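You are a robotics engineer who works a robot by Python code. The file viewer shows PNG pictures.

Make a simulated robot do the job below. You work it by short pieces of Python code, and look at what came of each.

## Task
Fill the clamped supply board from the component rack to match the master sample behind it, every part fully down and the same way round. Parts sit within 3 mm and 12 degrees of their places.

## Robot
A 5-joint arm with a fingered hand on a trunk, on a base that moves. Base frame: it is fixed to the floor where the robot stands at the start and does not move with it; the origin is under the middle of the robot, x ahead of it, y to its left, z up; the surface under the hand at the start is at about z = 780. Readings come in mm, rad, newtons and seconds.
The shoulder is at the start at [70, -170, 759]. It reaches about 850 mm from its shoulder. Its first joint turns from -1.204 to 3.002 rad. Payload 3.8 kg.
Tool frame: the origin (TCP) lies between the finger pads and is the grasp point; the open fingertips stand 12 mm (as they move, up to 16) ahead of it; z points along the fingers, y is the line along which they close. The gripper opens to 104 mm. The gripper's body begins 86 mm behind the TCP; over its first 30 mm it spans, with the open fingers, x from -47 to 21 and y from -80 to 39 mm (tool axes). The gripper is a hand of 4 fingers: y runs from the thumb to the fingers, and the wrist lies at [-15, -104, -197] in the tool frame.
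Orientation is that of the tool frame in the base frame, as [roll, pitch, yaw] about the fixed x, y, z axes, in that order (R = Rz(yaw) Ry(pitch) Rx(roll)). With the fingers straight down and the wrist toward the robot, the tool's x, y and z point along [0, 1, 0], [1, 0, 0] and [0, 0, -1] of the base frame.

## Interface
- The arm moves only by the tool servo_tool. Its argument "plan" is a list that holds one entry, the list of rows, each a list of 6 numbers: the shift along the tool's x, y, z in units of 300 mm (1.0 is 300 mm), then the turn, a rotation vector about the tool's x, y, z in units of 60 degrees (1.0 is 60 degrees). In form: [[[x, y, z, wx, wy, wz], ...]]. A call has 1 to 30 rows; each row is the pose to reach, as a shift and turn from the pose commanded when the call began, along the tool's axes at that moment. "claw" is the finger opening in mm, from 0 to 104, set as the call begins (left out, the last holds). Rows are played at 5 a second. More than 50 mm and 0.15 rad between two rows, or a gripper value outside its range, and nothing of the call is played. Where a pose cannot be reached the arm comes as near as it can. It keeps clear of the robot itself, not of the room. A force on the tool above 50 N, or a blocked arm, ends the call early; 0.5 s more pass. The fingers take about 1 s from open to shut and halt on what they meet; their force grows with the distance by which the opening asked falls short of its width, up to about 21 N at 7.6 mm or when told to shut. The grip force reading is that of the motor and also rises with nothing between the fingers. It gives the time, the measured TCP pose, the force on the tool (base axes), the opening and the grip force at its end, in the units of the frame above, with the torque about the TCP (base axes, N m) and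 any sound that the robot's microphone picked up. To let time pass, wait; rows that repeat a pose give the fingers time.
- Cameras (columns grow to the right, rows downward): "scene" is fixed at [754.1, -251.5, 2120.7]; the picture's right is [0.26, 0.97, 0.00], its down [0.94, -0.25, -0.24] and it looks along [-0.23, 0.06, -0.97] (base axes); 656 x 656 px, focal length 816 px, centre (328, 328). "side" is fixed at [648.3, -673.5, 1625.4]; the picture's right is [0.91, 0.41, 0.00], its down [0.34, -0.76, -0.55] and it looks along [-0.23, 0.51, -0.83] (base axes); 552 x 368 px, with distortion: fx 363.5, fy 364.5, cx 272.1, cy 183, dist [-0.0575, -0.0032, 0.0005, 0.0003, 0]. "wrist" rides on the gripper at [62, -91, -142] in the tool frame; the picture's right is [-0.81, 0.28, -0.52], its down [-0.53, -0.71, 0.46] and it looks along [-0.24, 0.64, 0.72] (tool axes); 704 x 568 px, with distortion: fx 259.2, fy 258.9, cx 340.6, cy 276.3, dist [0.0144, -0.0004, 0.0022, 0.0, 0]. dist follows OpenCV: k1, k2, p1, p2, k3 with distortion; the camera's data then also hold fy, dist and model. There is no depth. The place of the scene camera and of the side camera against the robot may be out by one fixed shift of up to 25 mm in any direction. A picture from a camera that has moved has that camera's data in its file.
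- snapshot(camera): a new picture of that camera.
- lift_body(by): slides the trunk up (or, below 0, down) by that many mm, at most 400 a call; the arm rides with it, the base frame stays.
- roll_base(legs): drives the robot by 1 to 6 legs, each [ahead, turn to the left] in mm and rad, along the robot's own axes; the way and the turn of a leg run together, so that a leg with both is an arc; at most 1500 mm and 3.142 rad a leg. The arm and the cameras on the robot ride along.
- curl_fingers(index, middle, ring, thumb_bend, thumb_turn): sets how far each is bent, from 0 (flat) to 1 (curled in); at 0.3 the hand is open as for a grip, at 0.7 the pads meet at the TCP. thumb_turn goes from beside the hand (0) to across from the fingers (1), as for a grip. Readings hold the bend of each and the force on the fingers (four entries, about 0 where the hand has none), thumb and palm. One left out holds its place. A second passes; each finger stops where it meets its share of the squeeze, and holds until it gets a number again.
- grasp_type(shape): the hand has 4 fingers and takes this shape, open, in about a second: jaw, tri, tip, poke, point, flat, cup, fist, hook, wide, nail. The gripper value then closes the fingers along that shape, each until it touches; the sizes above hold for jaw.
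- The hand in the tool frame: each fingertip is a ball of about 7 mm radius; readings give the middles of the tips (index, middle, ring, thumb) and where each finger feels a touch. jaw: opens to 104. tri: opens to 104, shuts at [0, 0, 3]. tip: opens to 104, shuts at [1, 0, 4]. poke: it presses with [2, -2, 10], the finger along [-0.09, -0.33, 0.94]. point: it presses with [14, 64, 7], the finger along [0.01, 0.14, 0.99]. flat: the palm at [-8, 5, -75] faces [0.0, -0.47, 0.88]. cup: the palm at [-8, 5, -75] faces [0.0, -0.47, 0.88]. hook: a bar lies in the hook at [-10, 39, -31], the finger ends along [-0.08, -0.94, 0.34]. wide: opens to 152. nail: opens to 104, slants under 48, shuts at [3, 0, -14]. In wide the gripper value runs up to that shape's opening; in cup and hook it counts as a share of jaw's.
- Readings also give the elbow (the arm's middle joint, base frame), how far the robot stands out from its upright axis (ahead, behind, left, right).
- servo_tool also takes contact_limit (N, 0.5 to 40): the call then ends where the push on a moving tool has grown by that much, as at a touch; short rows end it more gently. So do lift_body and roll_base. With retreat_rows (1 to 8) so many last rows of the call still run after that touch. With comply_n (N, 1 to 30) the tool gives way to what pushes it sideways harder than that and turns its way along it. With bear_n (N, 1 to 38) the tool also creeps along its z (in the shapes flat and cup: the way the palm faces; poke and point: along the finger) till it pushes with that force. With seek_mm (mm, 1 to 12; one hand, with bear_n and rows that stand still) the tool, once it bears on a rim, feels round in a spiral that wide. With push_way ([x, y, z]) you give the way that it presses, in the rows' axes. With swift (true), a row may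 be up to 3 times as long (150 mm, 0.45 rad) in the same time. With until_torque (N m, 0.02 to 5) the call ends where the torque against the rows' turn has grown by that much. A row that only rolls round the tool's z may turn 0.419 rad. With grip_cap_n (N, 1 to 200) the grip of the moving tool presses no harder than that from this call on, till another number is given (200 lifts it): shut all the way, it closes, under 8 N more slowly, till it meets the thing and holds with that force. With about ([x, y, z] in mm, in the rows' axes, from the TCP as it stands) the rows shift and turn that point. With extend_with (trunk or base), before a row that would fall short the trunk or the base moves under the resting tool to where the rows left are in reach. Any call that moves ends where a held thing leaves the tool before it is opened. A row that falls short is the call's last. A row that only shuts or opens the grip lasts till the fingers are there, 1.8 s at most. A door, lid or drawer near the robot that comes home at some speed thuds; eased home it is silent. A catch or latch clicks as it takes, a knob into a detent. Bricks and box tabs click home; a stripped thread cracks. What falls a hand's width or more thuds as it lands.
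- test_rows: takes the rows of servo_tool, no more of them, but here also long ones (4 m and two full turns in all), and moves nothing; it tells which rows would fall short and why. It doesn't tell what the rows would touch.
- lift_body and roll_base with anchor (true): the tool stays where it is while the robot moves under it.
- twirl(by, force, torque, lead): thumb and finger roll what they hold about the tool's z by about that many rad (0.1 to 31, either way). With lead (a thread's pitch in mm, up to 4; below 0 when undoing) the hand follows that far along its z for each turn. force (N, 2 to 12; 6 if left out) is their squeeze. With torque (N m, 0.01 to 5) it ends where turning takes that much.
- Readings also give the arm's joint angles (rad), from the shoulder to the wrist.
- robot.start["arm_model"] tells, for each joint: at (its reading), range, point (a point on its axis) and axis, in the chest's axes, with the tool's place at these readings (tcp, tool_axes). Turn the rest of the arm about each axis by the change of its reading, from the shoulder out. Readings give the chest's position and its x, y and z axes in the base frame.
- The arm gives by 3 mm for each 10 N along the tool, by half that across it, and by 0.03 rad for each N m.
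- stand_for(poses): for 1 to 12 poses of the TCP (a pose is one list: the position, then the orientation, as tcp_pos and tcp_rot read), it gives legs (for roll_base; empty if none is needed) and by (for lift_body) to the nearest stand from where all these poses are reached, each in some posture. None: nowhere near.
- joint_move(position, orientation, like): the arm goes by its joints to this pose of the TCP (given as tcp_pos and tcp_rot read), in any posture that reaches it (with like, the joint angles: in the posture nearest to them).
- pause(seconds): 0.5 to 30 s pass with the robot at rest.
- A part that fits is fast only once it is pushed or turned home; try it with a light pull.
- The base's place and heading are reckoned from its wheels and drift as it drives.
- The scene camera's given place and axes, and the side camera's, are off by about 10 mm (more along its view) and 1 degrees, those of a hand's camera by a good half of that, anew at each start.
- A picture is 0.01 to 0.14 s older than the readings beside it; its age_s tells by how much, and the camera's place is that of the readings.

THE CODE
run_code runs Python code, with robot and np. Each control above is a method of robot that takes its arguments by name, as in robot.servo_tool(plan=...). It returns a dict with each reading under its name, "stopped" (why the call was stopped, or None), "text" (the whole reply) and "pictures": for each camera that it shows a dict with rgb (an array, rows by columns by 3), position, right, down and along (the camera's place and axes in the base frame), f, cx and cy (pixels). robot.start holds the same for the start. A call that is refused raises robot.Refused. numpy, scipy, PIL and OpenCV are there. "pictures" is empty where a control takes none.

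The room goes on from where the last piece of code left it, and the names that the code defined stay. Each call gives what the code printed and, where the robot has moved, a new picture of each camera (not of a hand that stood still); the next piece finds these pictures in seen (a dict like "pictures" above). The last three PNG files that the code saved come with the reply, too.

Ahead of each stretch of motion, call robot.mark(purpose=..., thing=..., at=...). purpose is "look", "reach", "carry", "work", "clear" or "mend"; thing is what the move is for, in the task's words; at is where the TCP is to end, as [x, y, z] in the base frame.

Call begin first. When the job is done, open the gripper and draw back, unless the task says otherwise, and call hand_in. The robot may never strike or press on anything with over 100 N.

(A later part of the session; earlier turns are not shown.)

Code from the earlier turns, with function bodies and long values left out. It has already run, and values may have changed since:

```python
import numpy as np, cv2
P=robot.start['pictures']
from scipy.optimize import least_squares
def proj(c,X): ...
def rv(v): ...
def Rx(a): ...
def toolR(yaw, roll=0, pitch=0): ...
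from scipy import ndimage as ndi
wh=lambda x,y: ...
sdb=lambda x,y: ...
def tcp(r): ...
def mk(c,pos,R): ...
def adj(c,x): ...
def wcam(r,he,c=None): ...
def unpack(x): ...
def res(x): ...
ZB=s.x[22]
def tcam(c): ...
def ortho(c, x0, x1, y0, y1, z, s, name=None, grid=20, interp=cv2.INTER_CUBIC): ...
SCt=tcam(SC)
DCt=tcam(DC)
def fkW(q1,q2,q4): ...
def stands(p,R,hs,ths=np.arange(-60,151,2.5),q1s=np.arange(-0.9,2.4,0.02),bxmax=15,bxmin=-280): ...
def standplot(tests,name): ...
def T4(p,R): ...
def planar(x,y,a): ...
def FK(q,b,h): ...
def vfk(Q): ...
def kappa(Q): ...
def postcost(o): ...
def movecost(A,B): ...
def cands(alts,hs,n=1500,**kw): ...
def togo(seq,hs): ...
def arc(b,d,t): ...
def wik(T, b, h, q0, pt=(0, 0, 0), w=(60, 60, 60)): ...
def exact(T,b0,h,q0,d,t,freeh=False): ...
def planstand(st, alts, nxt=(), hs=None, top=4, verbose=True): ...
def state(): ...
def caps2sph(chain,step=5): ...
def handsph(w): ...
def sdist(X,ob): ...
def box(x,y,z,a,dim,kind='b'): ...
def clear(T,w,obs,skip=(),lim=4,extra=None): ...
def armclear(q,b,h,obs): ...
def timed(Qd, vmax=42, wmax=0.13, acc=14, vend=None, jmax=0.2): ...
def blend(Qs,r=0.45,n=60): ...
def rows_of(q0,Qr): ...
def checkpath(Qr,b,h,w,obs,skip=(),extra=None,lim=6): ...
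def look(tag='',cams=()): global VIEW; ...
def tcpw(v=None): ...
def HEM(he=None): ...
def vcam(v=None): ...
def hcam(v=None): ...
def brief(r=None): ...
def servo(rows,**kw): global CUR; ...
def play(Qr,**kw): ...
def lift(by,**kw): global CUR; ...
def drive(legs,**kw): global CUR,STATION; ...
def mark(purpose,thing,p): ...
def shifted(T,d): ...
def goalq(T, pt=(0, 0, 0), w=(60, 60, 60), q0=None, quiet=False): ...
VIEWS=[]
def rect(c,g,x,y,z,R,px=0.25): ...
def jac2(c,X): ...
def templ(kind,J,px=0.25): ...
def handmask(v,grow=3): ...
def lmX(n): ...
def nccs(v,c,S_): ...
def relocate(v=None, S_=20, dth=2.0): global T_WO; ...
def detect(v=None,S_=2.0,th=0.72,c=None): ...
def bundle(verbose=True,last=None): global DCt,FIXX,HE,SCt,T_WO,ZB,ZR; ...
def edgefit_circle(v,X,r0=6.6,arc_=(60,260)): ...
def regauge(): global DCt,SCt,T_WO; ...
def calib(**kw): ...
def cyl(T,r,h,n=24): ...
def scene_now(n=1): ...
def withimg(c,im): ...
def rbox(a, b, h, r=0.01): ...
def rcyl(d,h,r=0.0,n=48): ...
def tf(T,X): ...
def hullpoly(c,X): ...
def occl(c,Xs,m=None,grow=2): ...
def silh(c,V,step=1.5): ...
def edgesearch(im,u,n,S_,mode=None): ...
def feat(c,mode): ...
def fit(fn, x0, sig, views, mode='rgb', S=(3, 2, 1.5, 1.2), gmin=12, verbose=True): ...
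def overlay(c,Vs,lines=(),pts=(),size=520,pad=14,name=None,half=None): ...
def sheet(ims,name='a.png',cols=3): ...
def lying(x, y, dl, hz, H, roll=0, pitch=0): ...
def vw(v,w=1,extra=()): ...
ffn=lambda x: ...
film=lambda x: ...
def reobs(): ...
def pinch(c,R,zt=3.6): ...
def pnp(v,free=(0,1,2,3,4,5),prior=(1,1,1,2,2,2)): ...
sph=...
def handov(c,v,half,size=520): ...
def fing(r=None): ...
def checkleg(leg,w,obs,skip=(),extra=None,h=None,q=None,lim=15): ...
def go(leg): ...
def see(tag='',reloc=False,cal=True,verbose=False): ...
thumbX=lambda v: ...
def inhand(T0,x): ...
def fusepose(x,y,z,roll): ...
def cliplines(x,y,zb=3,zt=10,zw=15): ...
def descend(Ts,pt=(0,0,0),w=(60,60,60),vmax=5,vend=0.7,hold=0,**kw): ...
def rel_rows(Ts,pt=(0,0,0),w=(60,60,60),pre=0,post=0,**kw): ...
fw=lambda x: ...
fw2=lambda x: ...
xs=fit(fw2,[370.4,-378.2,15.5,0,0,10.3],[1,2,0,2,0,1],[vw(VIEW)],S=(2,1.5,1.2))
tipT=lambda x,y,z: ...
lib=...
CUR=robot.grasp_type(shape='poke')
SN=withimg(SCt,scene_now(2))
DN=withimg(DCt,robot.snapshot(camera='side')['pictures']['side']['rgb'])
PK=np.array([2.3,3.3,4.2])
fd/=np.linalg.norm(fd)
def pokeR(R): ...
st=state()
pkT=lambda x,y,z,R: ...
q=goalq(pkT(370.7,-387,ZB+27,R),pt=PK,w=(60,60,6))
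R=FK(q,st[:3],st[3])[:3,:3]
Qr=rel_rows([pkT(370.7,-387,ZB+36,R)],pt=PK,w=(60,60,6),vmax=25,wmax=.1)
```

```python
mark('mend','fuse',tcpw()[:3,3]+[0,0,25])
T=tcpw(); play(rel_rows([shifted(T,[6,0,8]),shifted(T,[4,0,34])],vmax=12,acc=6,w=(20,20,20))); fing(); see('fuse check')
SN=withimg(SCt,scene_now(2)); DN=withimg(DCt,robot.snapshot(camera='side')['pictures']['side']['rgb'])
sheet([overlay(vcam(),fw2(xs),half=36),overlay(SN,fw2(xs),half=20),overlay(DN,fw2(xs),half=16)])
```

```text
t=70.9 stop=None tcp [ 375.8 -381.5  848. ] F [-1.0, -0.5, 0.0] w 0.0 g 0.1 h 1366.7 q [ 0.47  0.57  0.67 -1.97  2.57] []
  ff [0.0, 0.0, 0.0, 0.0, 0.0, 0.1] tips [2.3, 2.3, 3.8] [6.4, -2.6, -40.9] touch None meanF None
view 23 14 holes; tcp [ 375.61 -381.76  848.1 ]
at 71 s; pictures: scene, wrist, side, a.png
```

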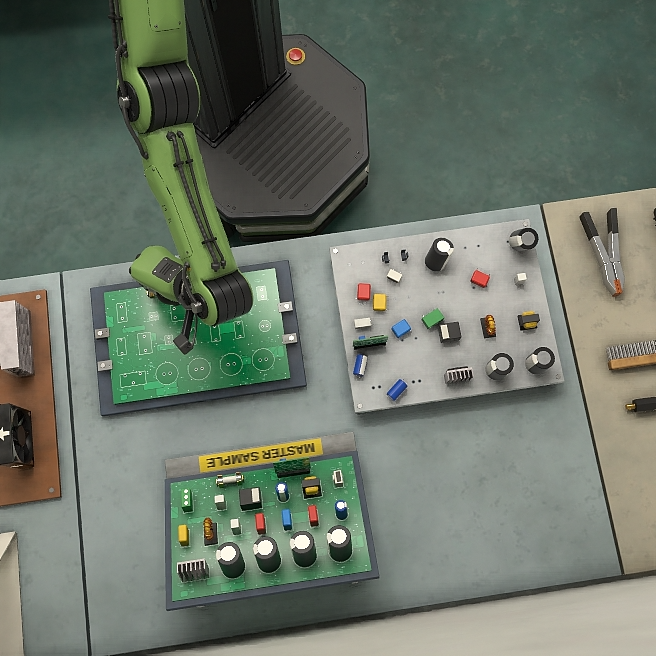

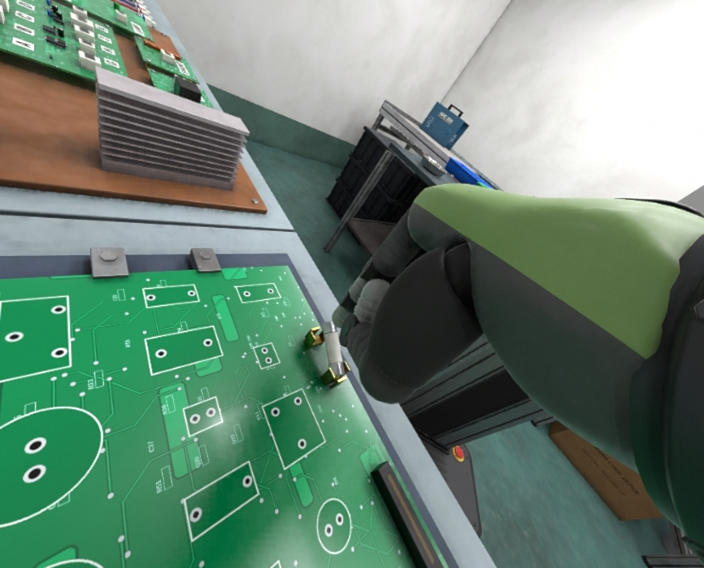

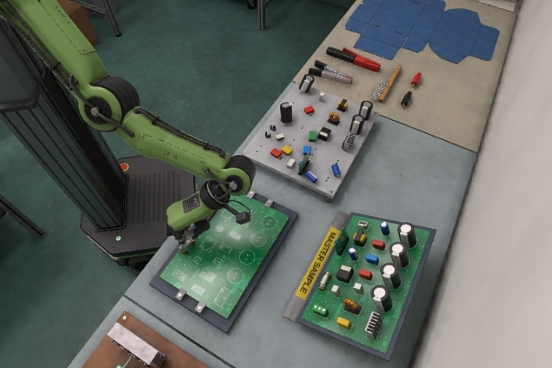

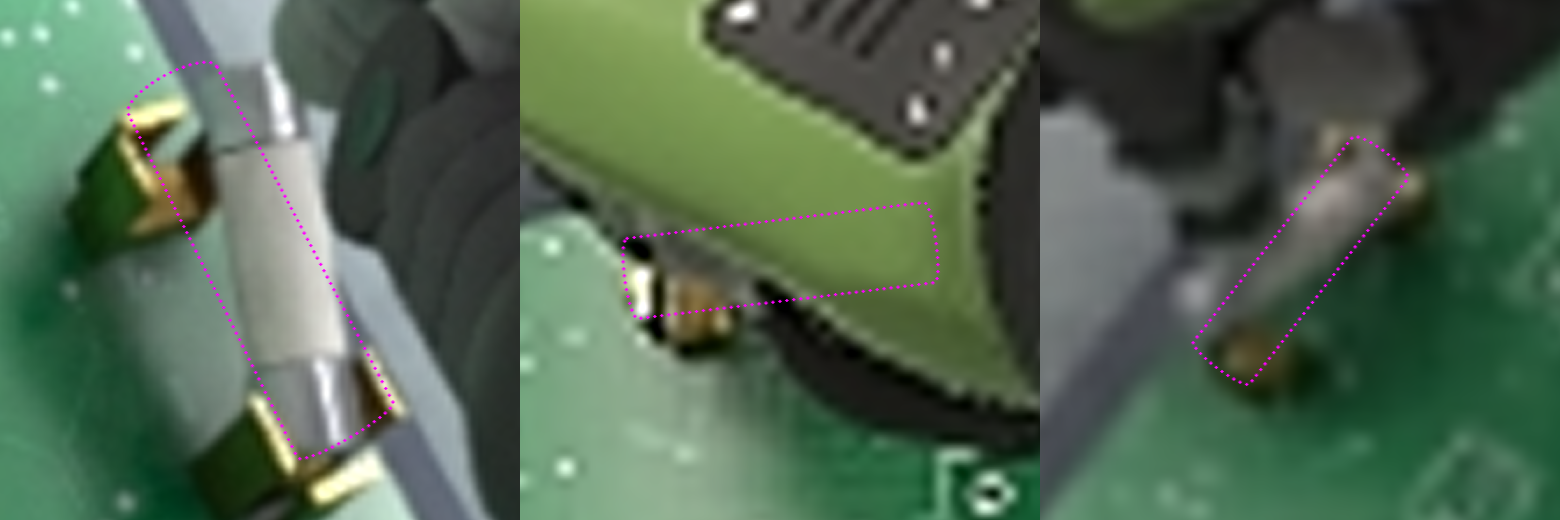

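```python
def seg(a,b,d=10.3,L=38):
    a=np.array(a,float);b=np.array(b,float); z=(b-a)/np.linalg.norm(b-a); x=np.cross([0,0,1],z); x/=np.linalg.norm(x); return tf(T4(a,np.c_[x,np.cross(z,x),z]),rcyl(d,L))
fe=lambda x:[seg([x[0],x[1],ZB+x[2]],[x[3],x[1]-36,ZB+x[4]])]
mh=occl(vcam(),[tf(tcpw(),[2,2,4]+8*sph),tf(tcpw(),[8,-3,-38]+13*sph)])
xe=fit(fe,[371,-360,11,363,21],[.7,2,3,3,3],[(vcam(),mh,1)],S=(3,2,1.5,1.2))
sheet([overlay(vcam(),fe(xe),half=36),overlay(DN,fe(xe),half=16)])
st=state()
for yaw in(-90,-100):
  for roll in(5,15):
    for pitch in(0,-8,8):
        R=toolR(yaw,roll,pitch); q,e,a=wik(pkT(370.7,-388,ZB+24,R),st[:3],st[3],[-.16,.66,1.56,-1.69,2.33],pt=PK); print(yaw,roll,pitch,a.round(1),q.round(2),(R.T@[0,0,-1]).round(2))
```

```text
fit [ 372.2  -359.69   10.5   364.01   19.47] +- [1.3  0.28 1.75 1.39 1.91] n 70 med 0.21
-90 5 0 [-4.3 -1.1  0.3] [-0.08  0.64  1.42 -1.72  2.2 ] [-0.09  0.    1.  ]
-90 5 -8 [ 3.1  0.6 -0.3] [-0.04  0.63  1.39 -1.74  2.18] [-0.09 -0.14  0.99]
-90 5 8 [-11.4  -3.8   0.7] [-0.12  0.65  1.47 -1.68  2.24] [-0.09  0.14  0.99]
-90 15 0 [-1.  -0.5  0. ] [-0.19  0.66  1.53 -1.6   2.38] [-0.26  0.    0.97]
-90 15 -8 [ 5.6  2.1 -0.3] [-0.14  0.65  1.49 -1.66  2.35] [-0.26 -0.13  0.96]
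-90 15 8 [-6.7 -4.1  0.1] [-0.26  0.68  1.58 -1.52  2.43] [-0.26  0.13  0.96]
-100 5 0 [-5.4 -0.7  0.6] [ 0.01  0.61  1.33 -1.79  2.3 ] [-0.09  0.    1.  ]
-100 5 -8 [ 2.   0.2 -0.3] [ 0.05  0.61  1.28 -1.82  2.28] [-0.09 -0.14  0.99]
-100 5 8 [-12.5  -2.7   1.2] [-0.05  0.62  1.39 -1.75  2.34] [-0.09  0.14  0.99]
-100 15 0 [-1.5 -0.5  0.1] [-0.11  0.63  1.46 -1.7   2.47] [-0.26  0.    0.97]
-100 15 -8 [ 5.1  1.1 -0.5] [-0.05  0.62  1.4  -1.76  2.43] [-0.26 -0.13  0.96]
-100 15 8 [-7.3 -3.3  0.3] [-0.18  0.65  1.52 -1.62  2.52] [-0.26  0.13  0.96]
at 71 s; pictures: a.png
```

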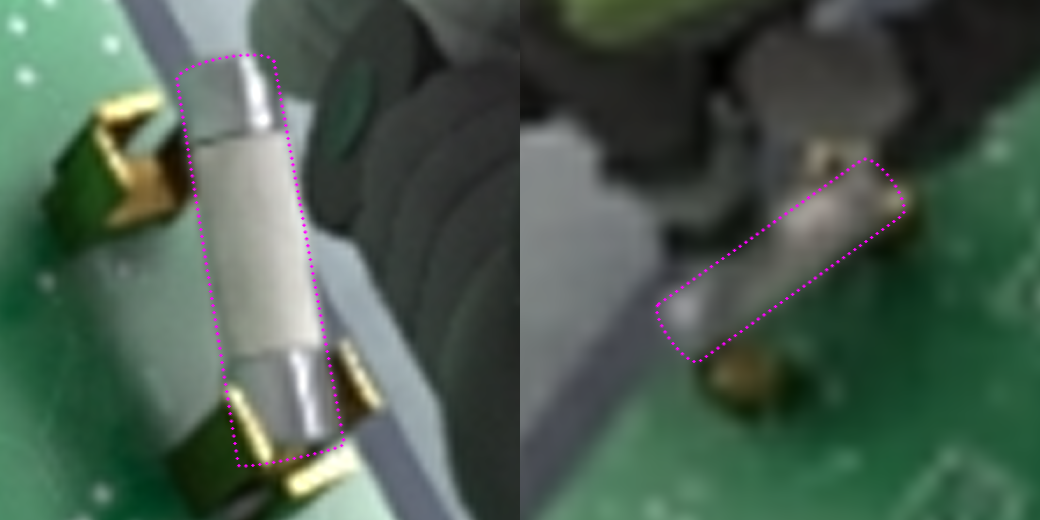

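```python
R=toolR(-90,9,-4); PK=np.array([2.3,2.6,3.9]); st=state()
qa=goalq(pkT(349,-385,ZB+40,R),pt=PK,q0=np.array([-.16,.66,1.56,-1.69,2.33])); qb=goalq(pkT(350,-385,ZB+23.5,R),pt=PK,q0=qa); qc=goalq(pkT(361,-385,ZB+23.5,R),pt=PK,q0=qb)
Qd=blend([st[4:],qa,qb]); Qr=timed(Qd,vmax=30,wmax=.12,vend=3); p,Rr,_,_=vfk(Qr); B=planar(*st[:3]); print((tf(B,p+Rr@PK+[0,0,st[3]])-[0,0,ZB]).round(1)[::2])
play(Qr); see('beside fuse'); print(tf(tcpw(),CUR['fingertips'][0])-[0,0,ZB])
descend([pkT(361.3,-385,ZB+23.5,R)],pt=PK,vmax=1.6,vend=1,contact_limit=8); see('nudged'); print(tf(tcpw(),CUR['fingertips'][0])-[0,0,ZB])
SN=withimg(SCt,scene_now(2)); DN=withimg(DCt,robot.snapshot(camera='side')['pictures']['side']['rgb']); V0=[seg([370.6,-359.6,ZB+10.5],[370.6,-395.6,ZB+16])]
sheet([overlay(vcam(),V0,half=36),overlay(SN,V0,half=20),overlay(DN,V0,half=16)])
```

```text
goal err [ 0.  0. -0.] deg [-1.  -0.3  0.1] q [-0.18  0.65  1.59 -1.78  2.31]
goal err [-0. -0.  0.] deg [ 0.2  0.1 -0. ] q [-0.16  0.63  1.53 -1.73  2.3 ]
goal err [-0. -0.  0.] deg [ 0.3  0.1 -0. ] q [-0.13  0.64  1.49 -1.71  2.28]
[[ 375.6 -389.4   42.8]
 [ 380.7 -402.5   35.2]
 [ 378.  -405.8   32.9]
 [ 369.  -400.7   34.6]
 [ 358.3 -393.    37.5]
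 [ 349.4 -386.3   36.3]
 [ 349.2 -385.7   25.5]]
t=73.9 stop=None tcp [ 347.5 -382.2  828.8] F [0.1, -0.4, 0.2] w 0.0 g 0.0 h 1366.7 q [-0.16  0.64  1.53 -1.73  2.3 ] []
view 24 14 holes; tcp [ 347.   -382.46  828.6 ]
[[ 349.134 -382.608   24.255]]
goal err [-0. -0.  0.] deg [ 0.3  0.1 -0. ] q [-0.13  0.64  1.49 -1.71  2.28]
t=76.1 stop=None tcp [ 359.7 -382.9  828.4] F [-1.1, -0.3, -1.0] w 0.0 g 0.0 h 1366.7 q [-0.13  0.64  1.48 -1.71  2.28] []
  ff [0.7, 0.0, 0.0, 0.1, 0.0, 0.1] tips [1.6, 0.7, 3.4] [6.4, -2.6, -40.9] touch [[5.0, 4.5, 10.9], None, None, None] meanF None
pose still settling [0.165 3.077 0.6  ]
view 25 14 holes; tcp [ 359.46 -381.59  828.4 ]
[[ 361.553 -382.507   24.309]]
at 76 s; pictures: scene, wrist, side, a.png
```

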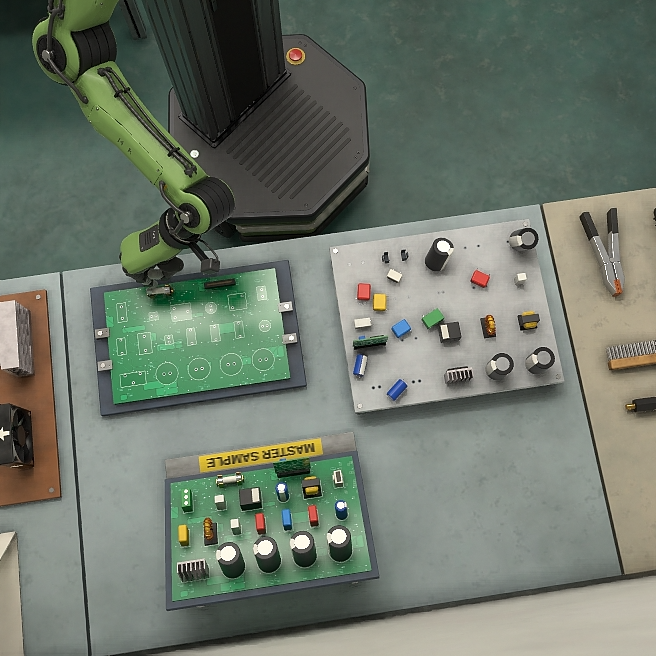

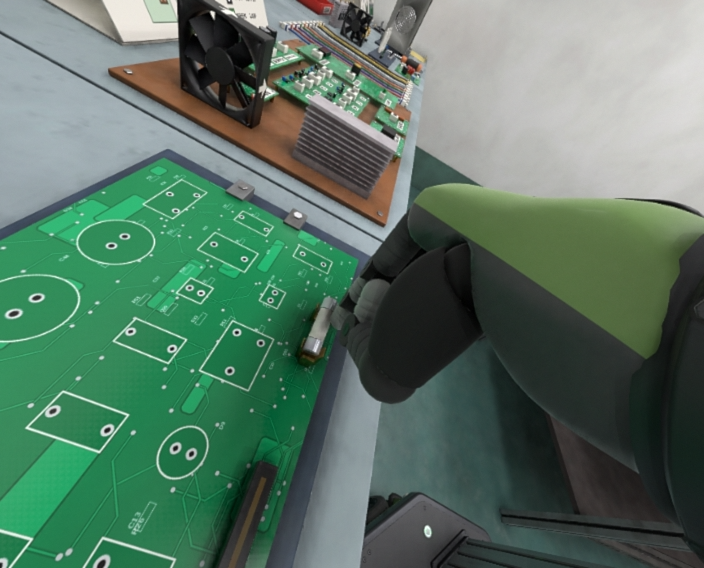

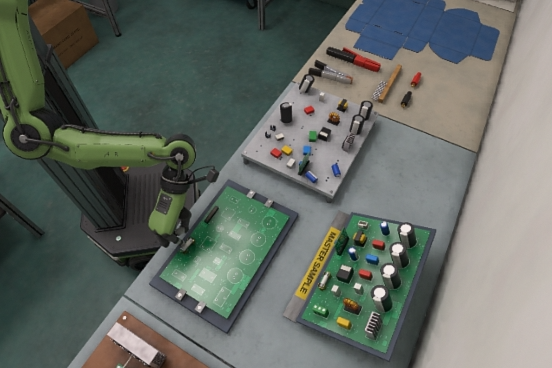

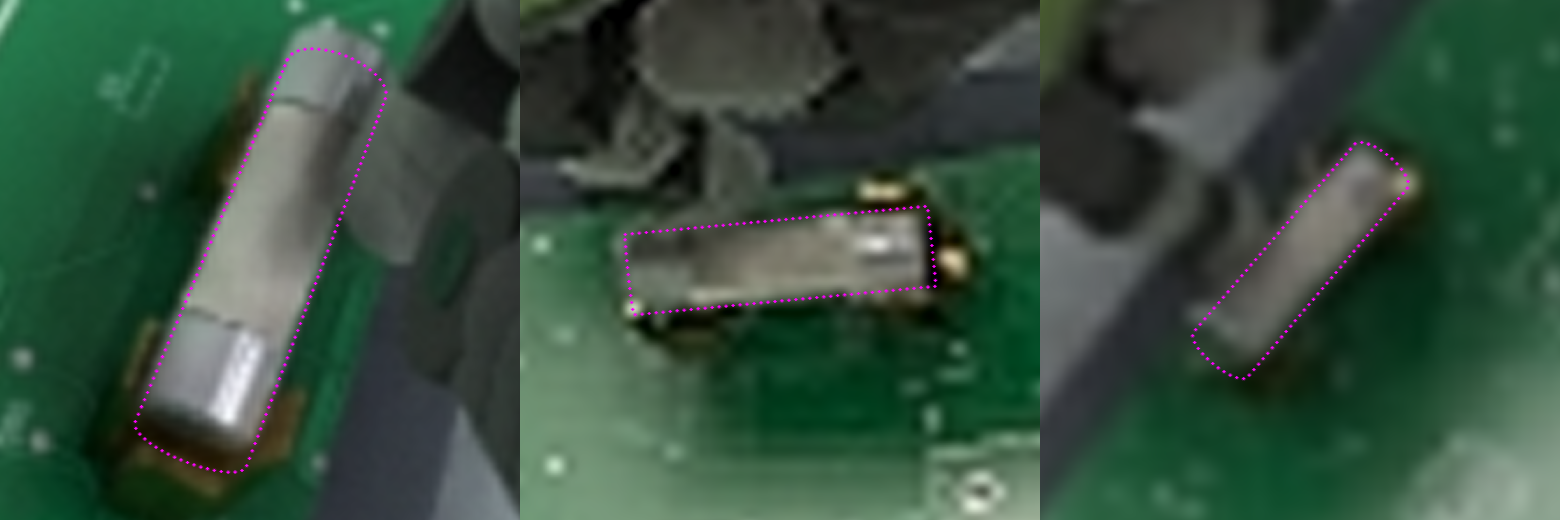

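```python
mh=occl(vcam(),[tf(tcpw(),[1.6,1,3.4]+8*sph),tf(tcpw(),[8,-3,-38]+13*sph)])
xe=fit(fe,[370.6,-361,11.5,370.6,17],[.4,2,3,.4,3],[(vcam(),mh,1),(SN,None,.5)],S=(2,1.5,1.2))
PK=np.array([2.0,1.5,3.7]); st=state()
Ts=[pkT(359,-386,ZB+35,R),pkT(370.6,-412,ZB+35,R),pkT(370.6,-412,ZB+22,R)]
Qr=rel_rows(Ts,pt=PK,vmax=16,acc=8,vend=3); p,Rr,_,_=vfk(Qr); B=planar(*st[:3]); print((tf(B,p+Rr@PK+[0,0,st[3]])-[0,0,ZB]).round(1))
play(Qr); see('behind fuse'); PK=np.array(CUR['fingertips'][0]); print(tf(tcpw(),PK)-[0,0,ZB])
descend([pkT(370.6,-402.3,ZB+22,R)],pt=PK,vmax=1.4,vend=1,contact_limit=4); see('slid'); print(tf(tcpw(),CUR['fingertips'][0])-[0,0,ZB])
SN=withimg(SCt,scene_now(2)); DN=withimg(DCt,robot.snapshot(camera='side')['pictures']['side']['rgb']); V0=[seg([370.6,-359.2,ZB+9],[370.6,-395.2,ZB+9])]
sheet([overlay(vcam(),V0,half=36),overlay(SN,V0,half=20),overlay(DN,V0,half=16)])
```

```text
fit [ 371.23 -361.08   12.98  371.06   17.23] +- [0.16 0.36 0.88 0.09 0.41] n 114 med 0.11
[[ 359.6 -384.6   27.2]
 [ 359.9 -391.2   34. ]
 [ 364.7 -402.3   34.4]
 [ 368.4 -410.7   33.3]
 [ 369.2 -412.4   27.1]
 [ 369.1 -412.3   23. ]
 [ 369.1 -412.3   21.6]]
t=78.2 stop=None tcp [ 367.2 -410.8  824.6] F [-1.1, -0.1, 0.3] w 0.0 g 0.1 h 1366.7 q [-0.14  0.67  1.42 -1.65  2.28] []
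view 26 12 holes; tcp [ 367.93 -410.96  824.7 ]
[[ 371.144 -410.722   21.449]]
goal err [ 0.  0. -0.] deg [-1.1 -0.3  0.1] q [-0.13  0.66  1.43 -1.66  2.28]
t=79.9 stop=None tcp [ 367.1 -403.5  825.3] F [0.7, -0.8, 0.4] w 0.0 g 0.1 h 1366.7 q [-0.14  0.66  1.44 -1.66  2.28] []
  ff [0.8, 0.1, 0.0, 0.0, 0.0, 0.1] tips [2.3, 0.4, 2.5] [6.4, -2.6, -40.9] touch [[1.5, -5.9, 4.2], None, None, None] meanF None
view 27 13 holes; tcp [ 366.82 -403.03  825.78]
[[ 369.488 -403.633   22.723]]
at 80 s; pictures: scene, wrist, side, a.png
```

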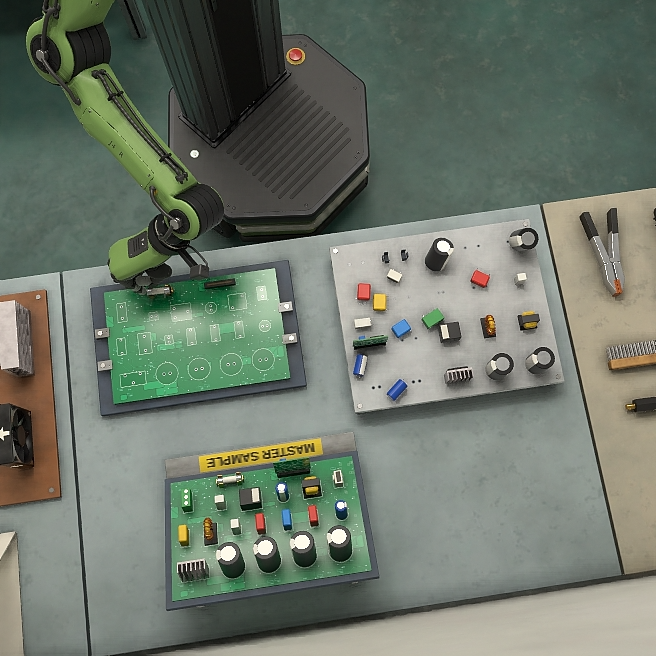

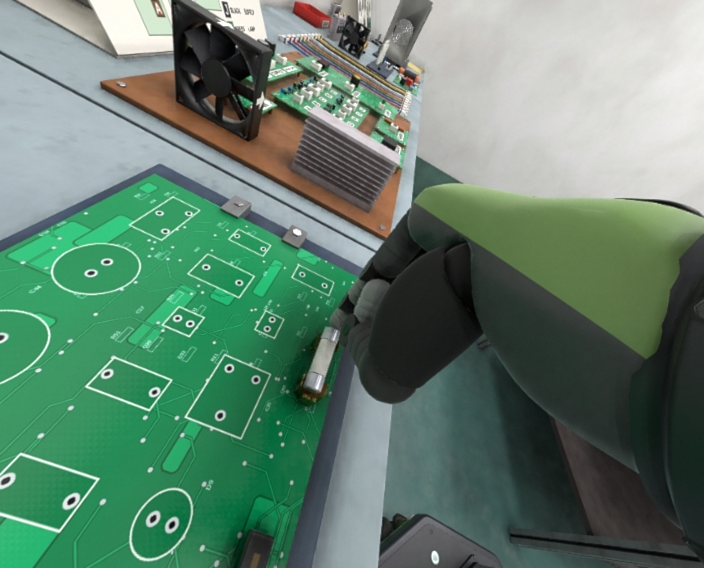

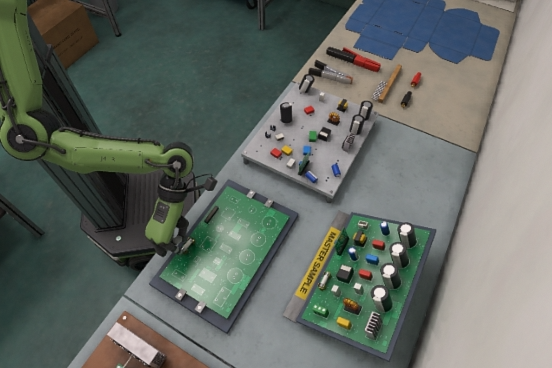

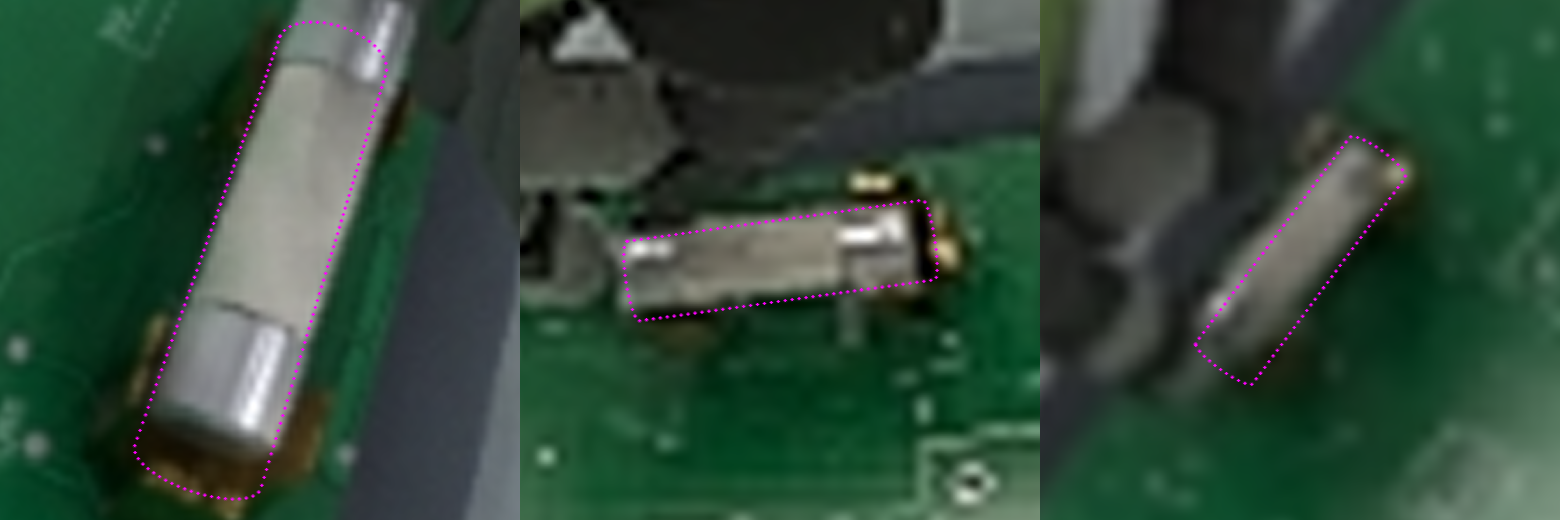

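```python
sm=lambda x,y:(155+x/5-.5,420+y/5-.5); w3=lambda x,y:(110+x/6-.5,40+y/6-.5); s7=lambda x,y:(275+x/7-.5,200+y/7-.5)
BC=dict(NR=(355.5,-472),NL=(355.5,-182),FL=(545.5,-182),FR=(545.5,-472))
ob=[(SCt,sm(80,315),'NR'),(SCt,sm(985,181),'NL'),(SCt,sm(1083,750),'FL'),(SCt,sm(88,907),'FR'),(vcam(VIEWS[3]),w3(120,340),'FL'),(vcam(VIEWS[3]),w3(636,930),'NL'),(vcam(VIEWS[3]),w3(1308,575),'NR'),(DCt,s7(186,826),'NR'),(DCt,s7(549,102),'NL'),(DCt,s7(1093,217),'FL'),(DCt,s7(775,1072),'FR')]
mT=lambda x:T4(x[:3],rv(x[3:]))@T4([-450,327,0],np.eye(3))
s_=least_squares(lambda x:np.concatenate([proj(c,tf(mT(x),[*BC[k],0]))[0]-u for c,u,k in ob]),[770,-250,850,0,-.4,0]); TM=mT(s_.x); print(s_.x,s_.fun.round(1))
fm=lambda x:[tf(TM@T4([x[0],x[1],x[2]],Rx(np.pi/2)),rcyl(10.3,38)-[0,0,19])]
vs=[VIEWS[11],VIEWS[4],VIEWS[3],VIEWS[6]]
xm=fit(fm,[370.5,-378,9],[2,2,3],[vw(v) for v in vs]+[(withimg(SCt,P['scene']['rgb']),None,1),(withimg(DCt,P['side']['rgb']),None,1)],S=(2,1.5,1.2))
mh=lambda v:occl(vcam(v),[tf(tcpw(v),v['tips'][0]+8*sph),tf(tcpw(v),[8,-3,-38]+13*sph)])
xe=fit(fe,[370.8,-361,12,370.8,17],[.4,2,3,.4,3],[(vcam(),mh(VIEW),1),(SN,None,.7),(DN,None,.7)],S=(2,1.5,1.2))
OL=lambda x,y,a,b:np.array([[x-a/2,y-b/2,0],[x+a/2,y-b/2,0],[x+a/2,y+b/2,0],[x-a/2,y+b/2,0],[x-a/2,y-b/2,0]])
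sheet([overlay(vcam(v),fm(xm),lines=[tf(TM,OL(408.7,-347,28.5,33.5)),tf(TM,OL(408.7,-393,15,15))],half=hf) for v,hf in((VIEWS[11],45),(VIEWS[4],42),(VIEWS[3],30))]+[overlay(vcam(),fe(xe),half=44),overlay(SN,fe(xe),half=20),overlay(DN,fe(xe),half=16)])
```

```text
[ 771.574 -246.34   846.914    0.01    -0.435    0.004] [-0.   0.6 -0.  -0.3 -0.1  0.5  0.   0.2 -0.5  0.  -1.   0.5 -0.3 -0.7 -0.7  0.1 -0.5  0.1 -1.2 -0.3 -1.   0.5]
fit [ 371.25 -378.47   11.6 ] +- [0.1  0.25 0.16] n 215 med 0.35
fit [ 370.86 -361.43   10.86  371.55   17.74] +- [0.18 0.24 0.82 0.21 0.99] n 158 med 0.13
at 80 s; pictures: a.png
```

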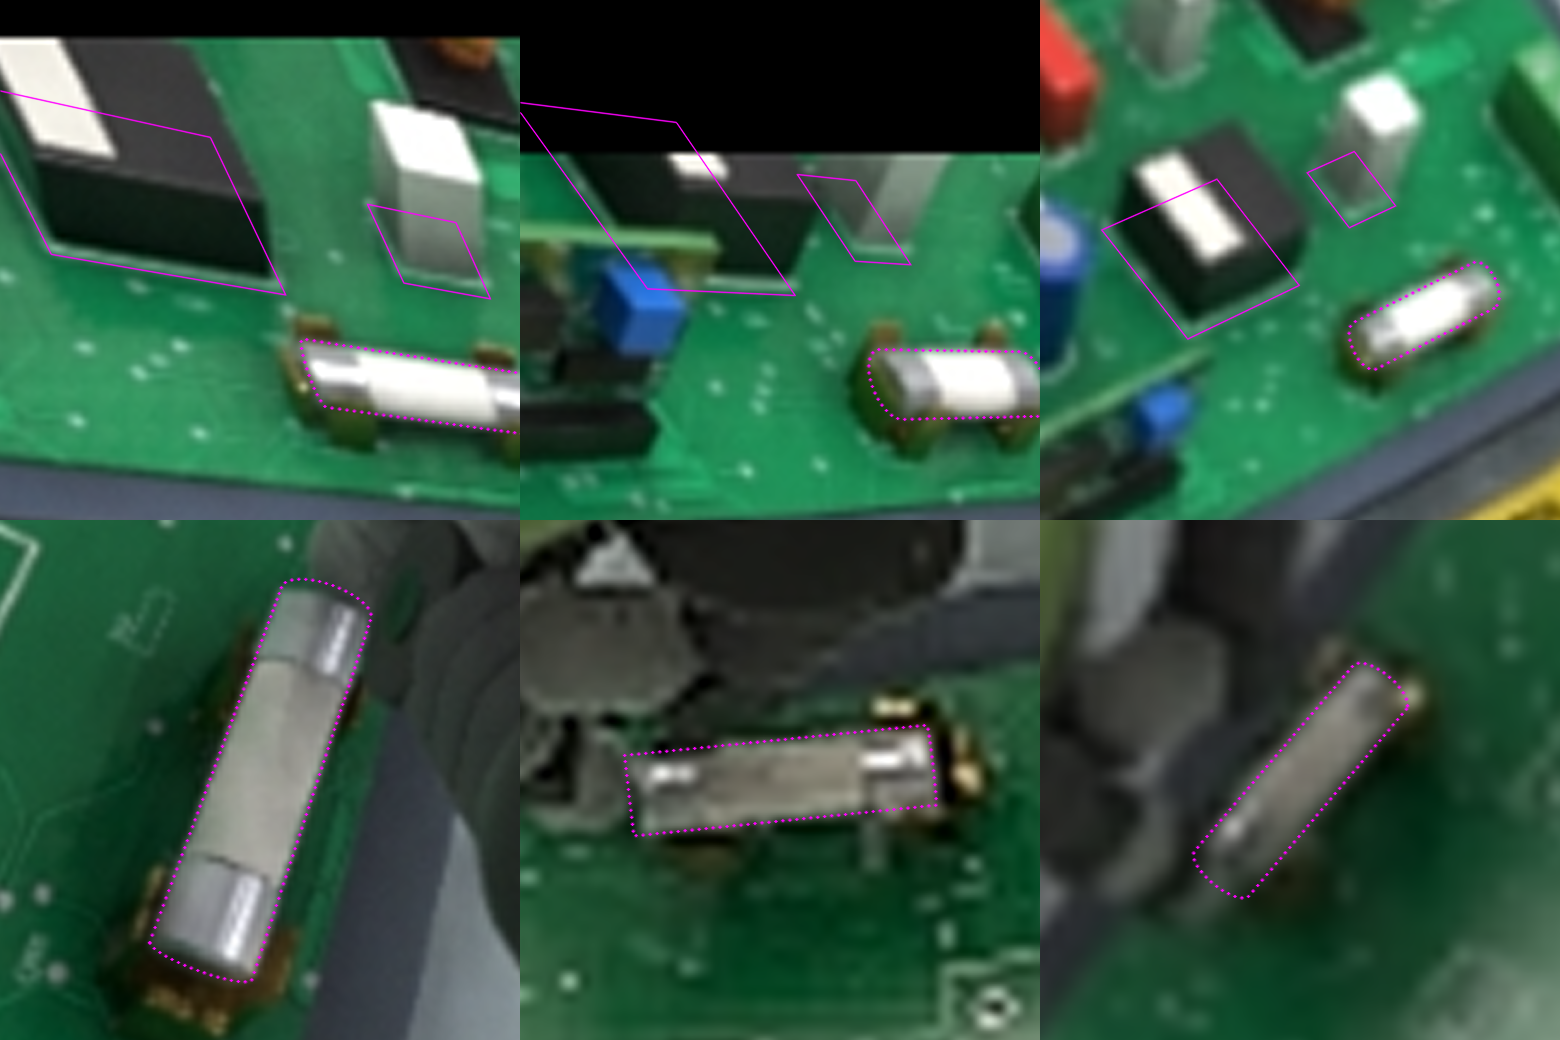

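```python
PK=np.array(CUR['fingertips'][0])
descend([pkT(370.8,-403.4,ZB+21,R),pkT(370.8,-399.6,ZB+20.6,R)],pt=PK,vmax=1.0,vend=.6,hold=1,contact_limit=7); see('slid2'); print(tf(tcpw(),CUR['fingertips'][0])-[0,0,ZB])
def both():
    global SN,DN
    SN=withimg(SCt,scene_now(2)); DN=withimg(DCt,robot.snapshot(camera='side')['pictures']['side']['rgb'])
both(); xe=fit(fe,xe+[0,1.5,0,0,0],[.4,2,3,.4,3],[(vcam(),mh(VIEW),1),(SN,None,.7),(DN,None,.7)],S=(2,1.5,1.2))
sheet([overlay(vcam(),fe(xe),half=44),overlay(SN,fe(xe),half=20),overlay(DN,fe(xe),half=16)])
```

```text
goal err [ 0.  0. -0.] deg [-0.6 -0.2  0. ] q [-0.12  0.66  1.43 -1.66  2.27]
t=82.0 stop=None tcp [ 369.  -398.8  823.7] F [-0.7, -3.7, 0.3] w 0.0 g 0.0 h 1366.7 q [-0.12  0.65  1.43 -1.66  2.27] []
  ff [3.5, 0.0, 0.1, 0.1, 0.0, 0.1] tips [2.4, 2.7, 4.2] [6.4, -2.6, -40.9] touch [[1.8, -3.3, 4.2], None, None, None] meanF None
view 28 15 holes; tcp [ 368.2  -398.99  823.71]
[[ 371.201 -402.009   19.173]]
fit [ 370.62 -361.12    9.64  371.79   17.98] +- [0.22 0.24 0.94 0.21 0.91] n 146 med 0.12
at 82 s; pictures: scene, wrist, side, a.png
```

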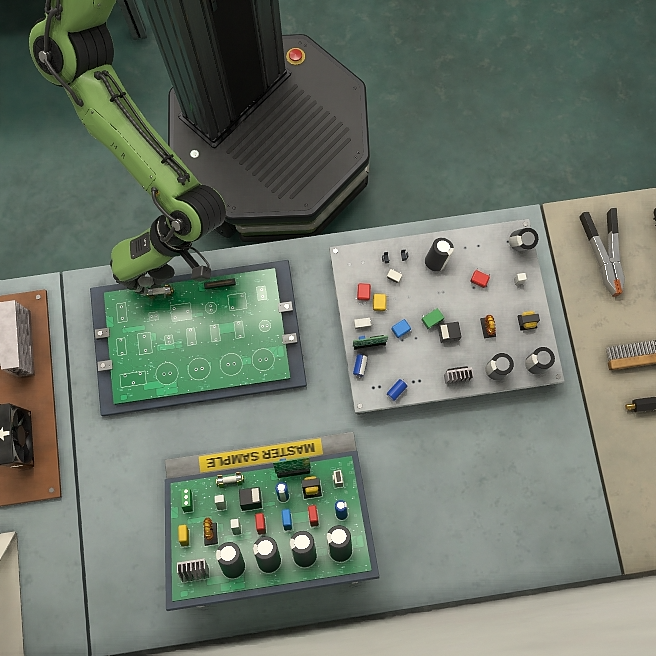

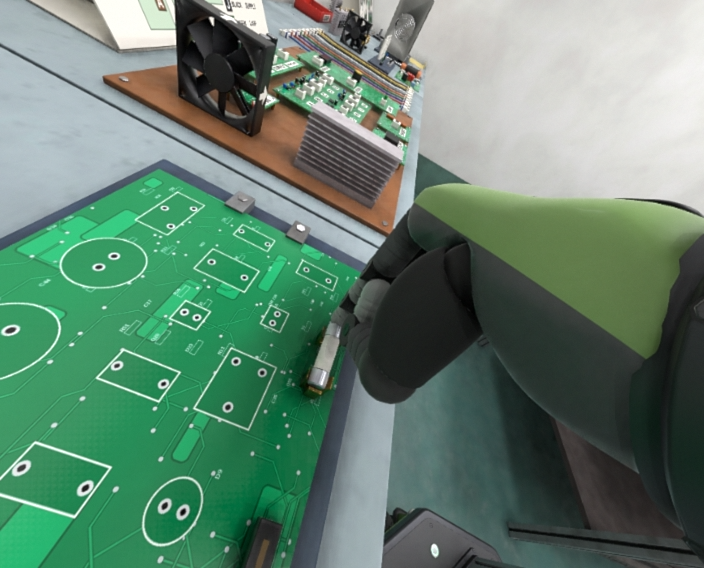

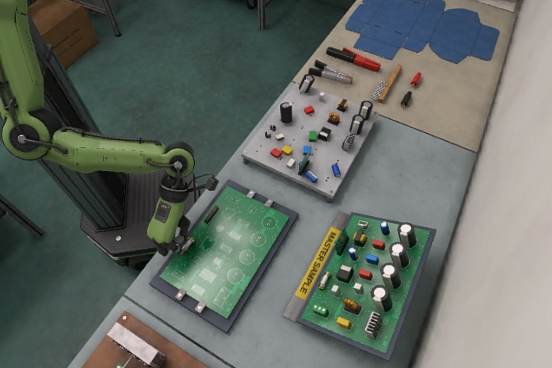

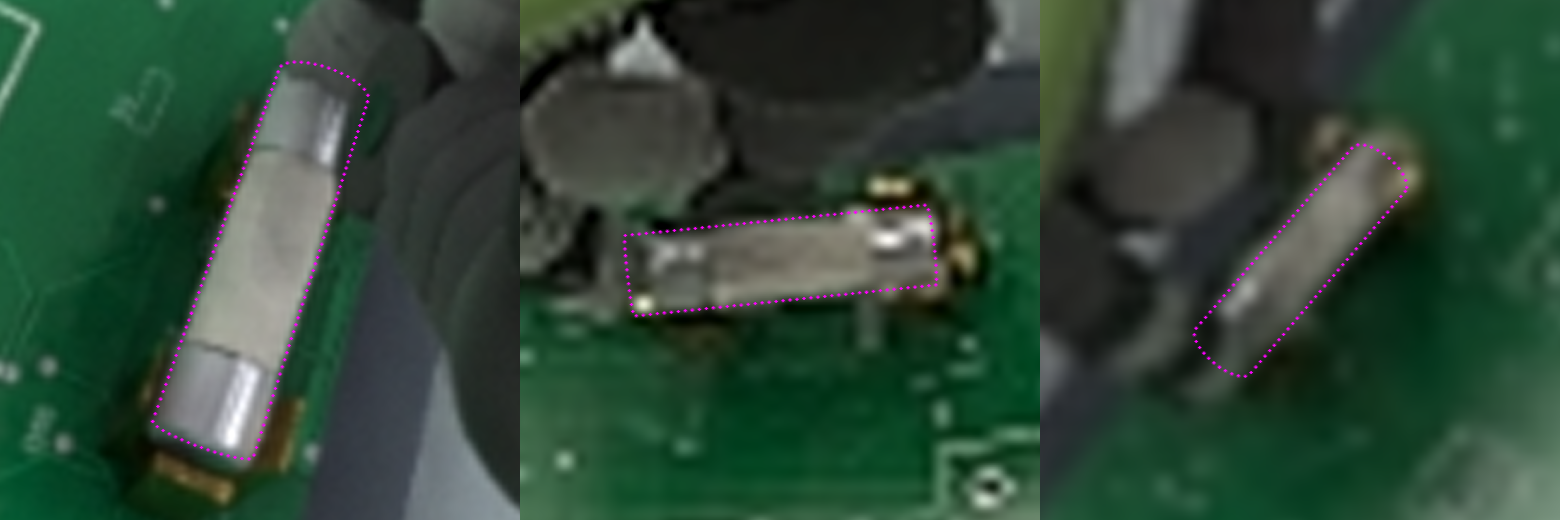

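```python
PK=np.array([2.3,2.0,3.8])
play(rel_rows([pkT(371,-405,ZB+24,R),pkT(371,-403,ZB+35,R),pkT(371,-390,ZB+35,R)],pt=PK,vmax=12,acc=7,vend=4)); see('over far end'); PK=np.array(CUR['fingertips'][0]); print(tf(tcpw(),PK)-[0,0,ZB])
descend([pkT(370.9,-390,ZB+31,R),pkT(370.9,-391,ZB+13,R)],pt=PK,vmax=1.6,vend=1,hold=1,contact_limit=20); see('pressed'); print(tf(tcpw(),CUR['fingertips'][0])-[0,0,ZB])
both(); V0=[seg([370.8,-359.2,ZB+9.7],[370.8,-395.2,ZB+9.7])]
sheet([overlay(vcam(),V0,half=44),overlay(SN,V0,half=20),overlay(DN,V0,half=16)])
```

```text
t=83.4 stop=None tcp [ 368.9 -388.4  838.4] F [0.0, 0.5, 0.8] w 0.0 g 0.1 h 1366.7 q [-0.12  0.66  1.48 -1.72  2.27] []
view 29 14 holes; tcp [ 369.17 -387.81  838.81]
[[ 372.378 -388.629   35.538]]
goal err [-0. -0.  0.] deg [ 0.6  0.2 -0. ] q [-0.11  0.63  1.41 -1.65  2.27]
t=86.7 stop=stopped in row 14: the force on the tool changed by as much as was asked; the commanded pose now lies on the row's line, as far along as the tool got tcp [ 368.8 -387.   830.6] F [0.9, 0.1, 4.7] w 0.0 g 0.0 h 1367.2 q [-0.11  0.65  1.45 -1.69  2.27] [('stopped in row 14', "the force on the tool changed by as much as was asked; the commanded pose now lies on the row's line, as far along as the tool got")]
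  ff [5.8, 0.1, 0.0, 0.0, 0.0, 0.0] tips [2.8, -1.2, 1.7] [6.8, -3.7, -40.7] touch [[1.3, 1.7, 9.7], None, None, None] meanF None
view 30 14 holes; tcp [ 369.24 -387.25  830.25]
[[ 372.293 -386.173   27.953]]
at 87 s; pictures: scene, wrist, side, a.png
```

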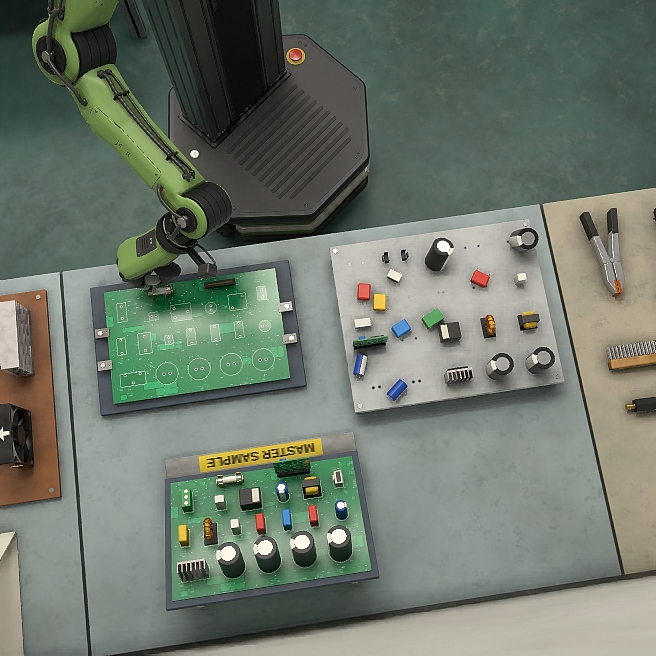

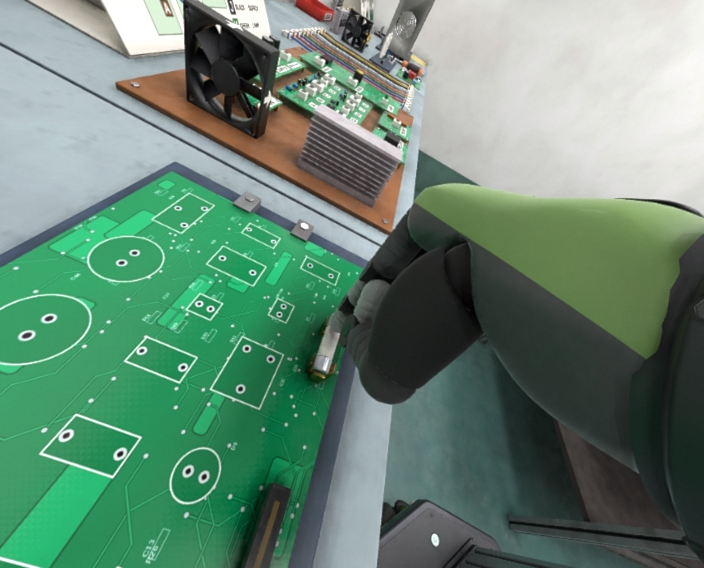

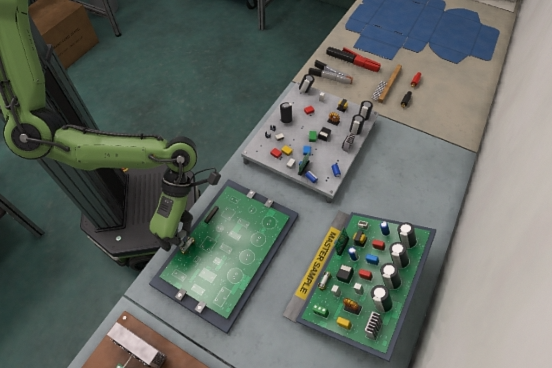

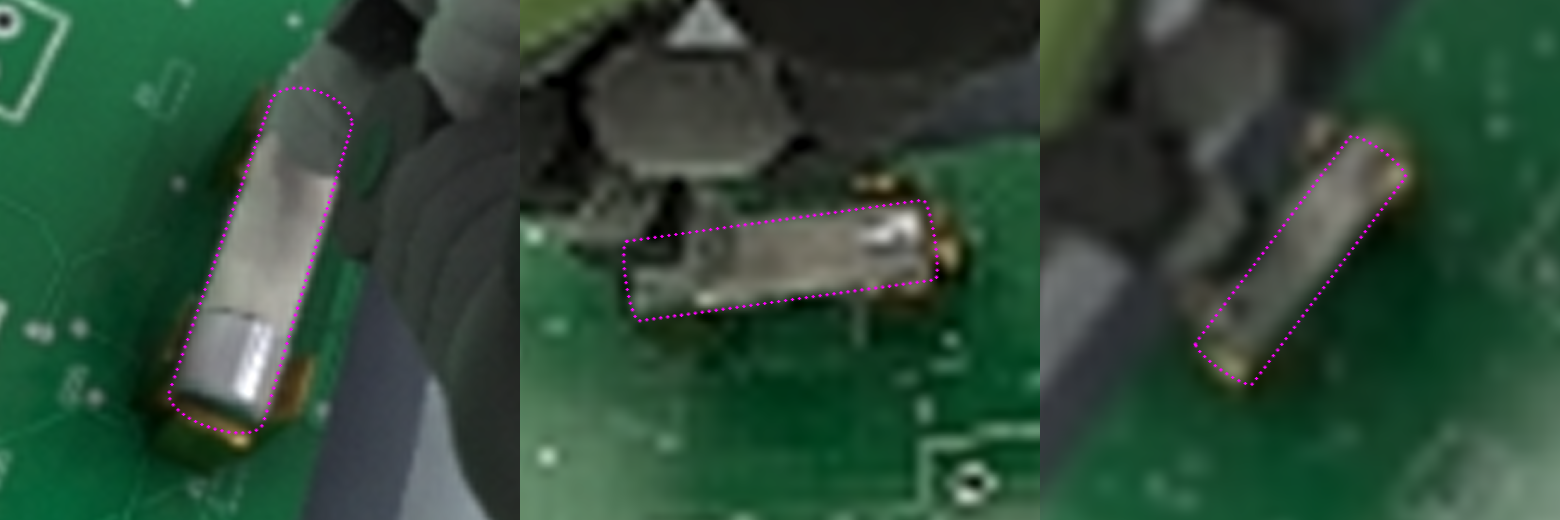

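```python
play(rel_rows([pkT(368,-389,ZB+44,R)],pt=PK,vmax=12,acc=7)); see('fuse look'); both()
xe=fit(fe,[370.8,-359.5,11.5,370.8,12.5],[.4,2,3,.4,3],[(vcam(),mh(VIEW),1),(SN,None,.7),(DN,None,.7)],S=(2,1.5,1.2))
# refine master pose on its white outlines
def ridgefit(TM,views,lines):
    for S_ in(2.5,1.5,1.2):
        D=[]
        for c in views:
            g=ndi.gaussian_filter(c['rgb'][...,0].astype(np.float32),.4)
            for L in lines:
                X=np.linspace(L[0],L[1],int(np.linalg.norm(L[1]-L[0])/1.5)); u=proj(c,tf(TM,X)); t=u[-1]-u[0]; n=np.array([t[1],-t[0]])/np.hypot(*t); s_=np.arange(-S_,S_+.01,.1)
                if u.min()<4 or u[:,0].max()>g.shape[1]-4 or u[:,1].max()>g.shape[0]-4: continue
                v=ndi.map_coordinates(g,[u[:,1:]+s_*n[1],u[:,:1]+s_*n[0]],order=3); i=v.argmax(1); ok=(i>0)&(i<len(s_)-1)&(v.max(1)-v.min(1)>25)
                D.append((c,X[ok],n,(u+s_[i,None]*n)[ok]))
        g_=lambda x:TM@T4([400,-340,0],np.eye(3))@T4(x[:3],rv(x[3:]*1e-3))@T4([-400,340,0],np.eye(3))
        s2_=least_squares(lambda x:np.concatenate([(proj(c,tf(g_(x),X))-e)@n/.3 for c,X,n,e in D if len(X)]+[x/[2,2,2,4,4,4]]),np.zeros(6),loss='cauchy'); TM=g_(s2_.x); print(s2_.x.round(2),len(s2_.fun),np.median(np.abs(s2_.fun))*.3)
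    return TM
sheet([overlay(vcam(),fe(xe),half=44),overlay(SN,fe(xe),half=20),overlay(DN,fe(xe),half=16),overlay(vcam(VIEWS[23]),[],lines=[np.array([[370.8+s*7,-360,ZB+14],[370.8+s*7,-396,ZB+14]]) for s in(-1,1)],half=40),overlay(withimg(SCt,P['scene']['rgb']),fm(xm),half=20),overlay(withimg(DCt,P['side']['rgb']),fm(xm),half=16)])
```

```text
t=87.8 stop=None tcp [ 365.3 -388.9  844.2] F [-0.1, -0.4, -0.5] w 0.0 g 0.0 h 1367.5 q [-0.13  0.67  1.52 -1.75  2.27] []
view 31 15 holes; tcp [ 364.78 -389.46  844.44]
fit [ 370.87 -359.29   10.62  371.84   15.41] +- [0.18 0.27 0.95 0.11 0.54] n 163 med 0.14
at 88 s; pictures: scene, wrist, side, a.png
```

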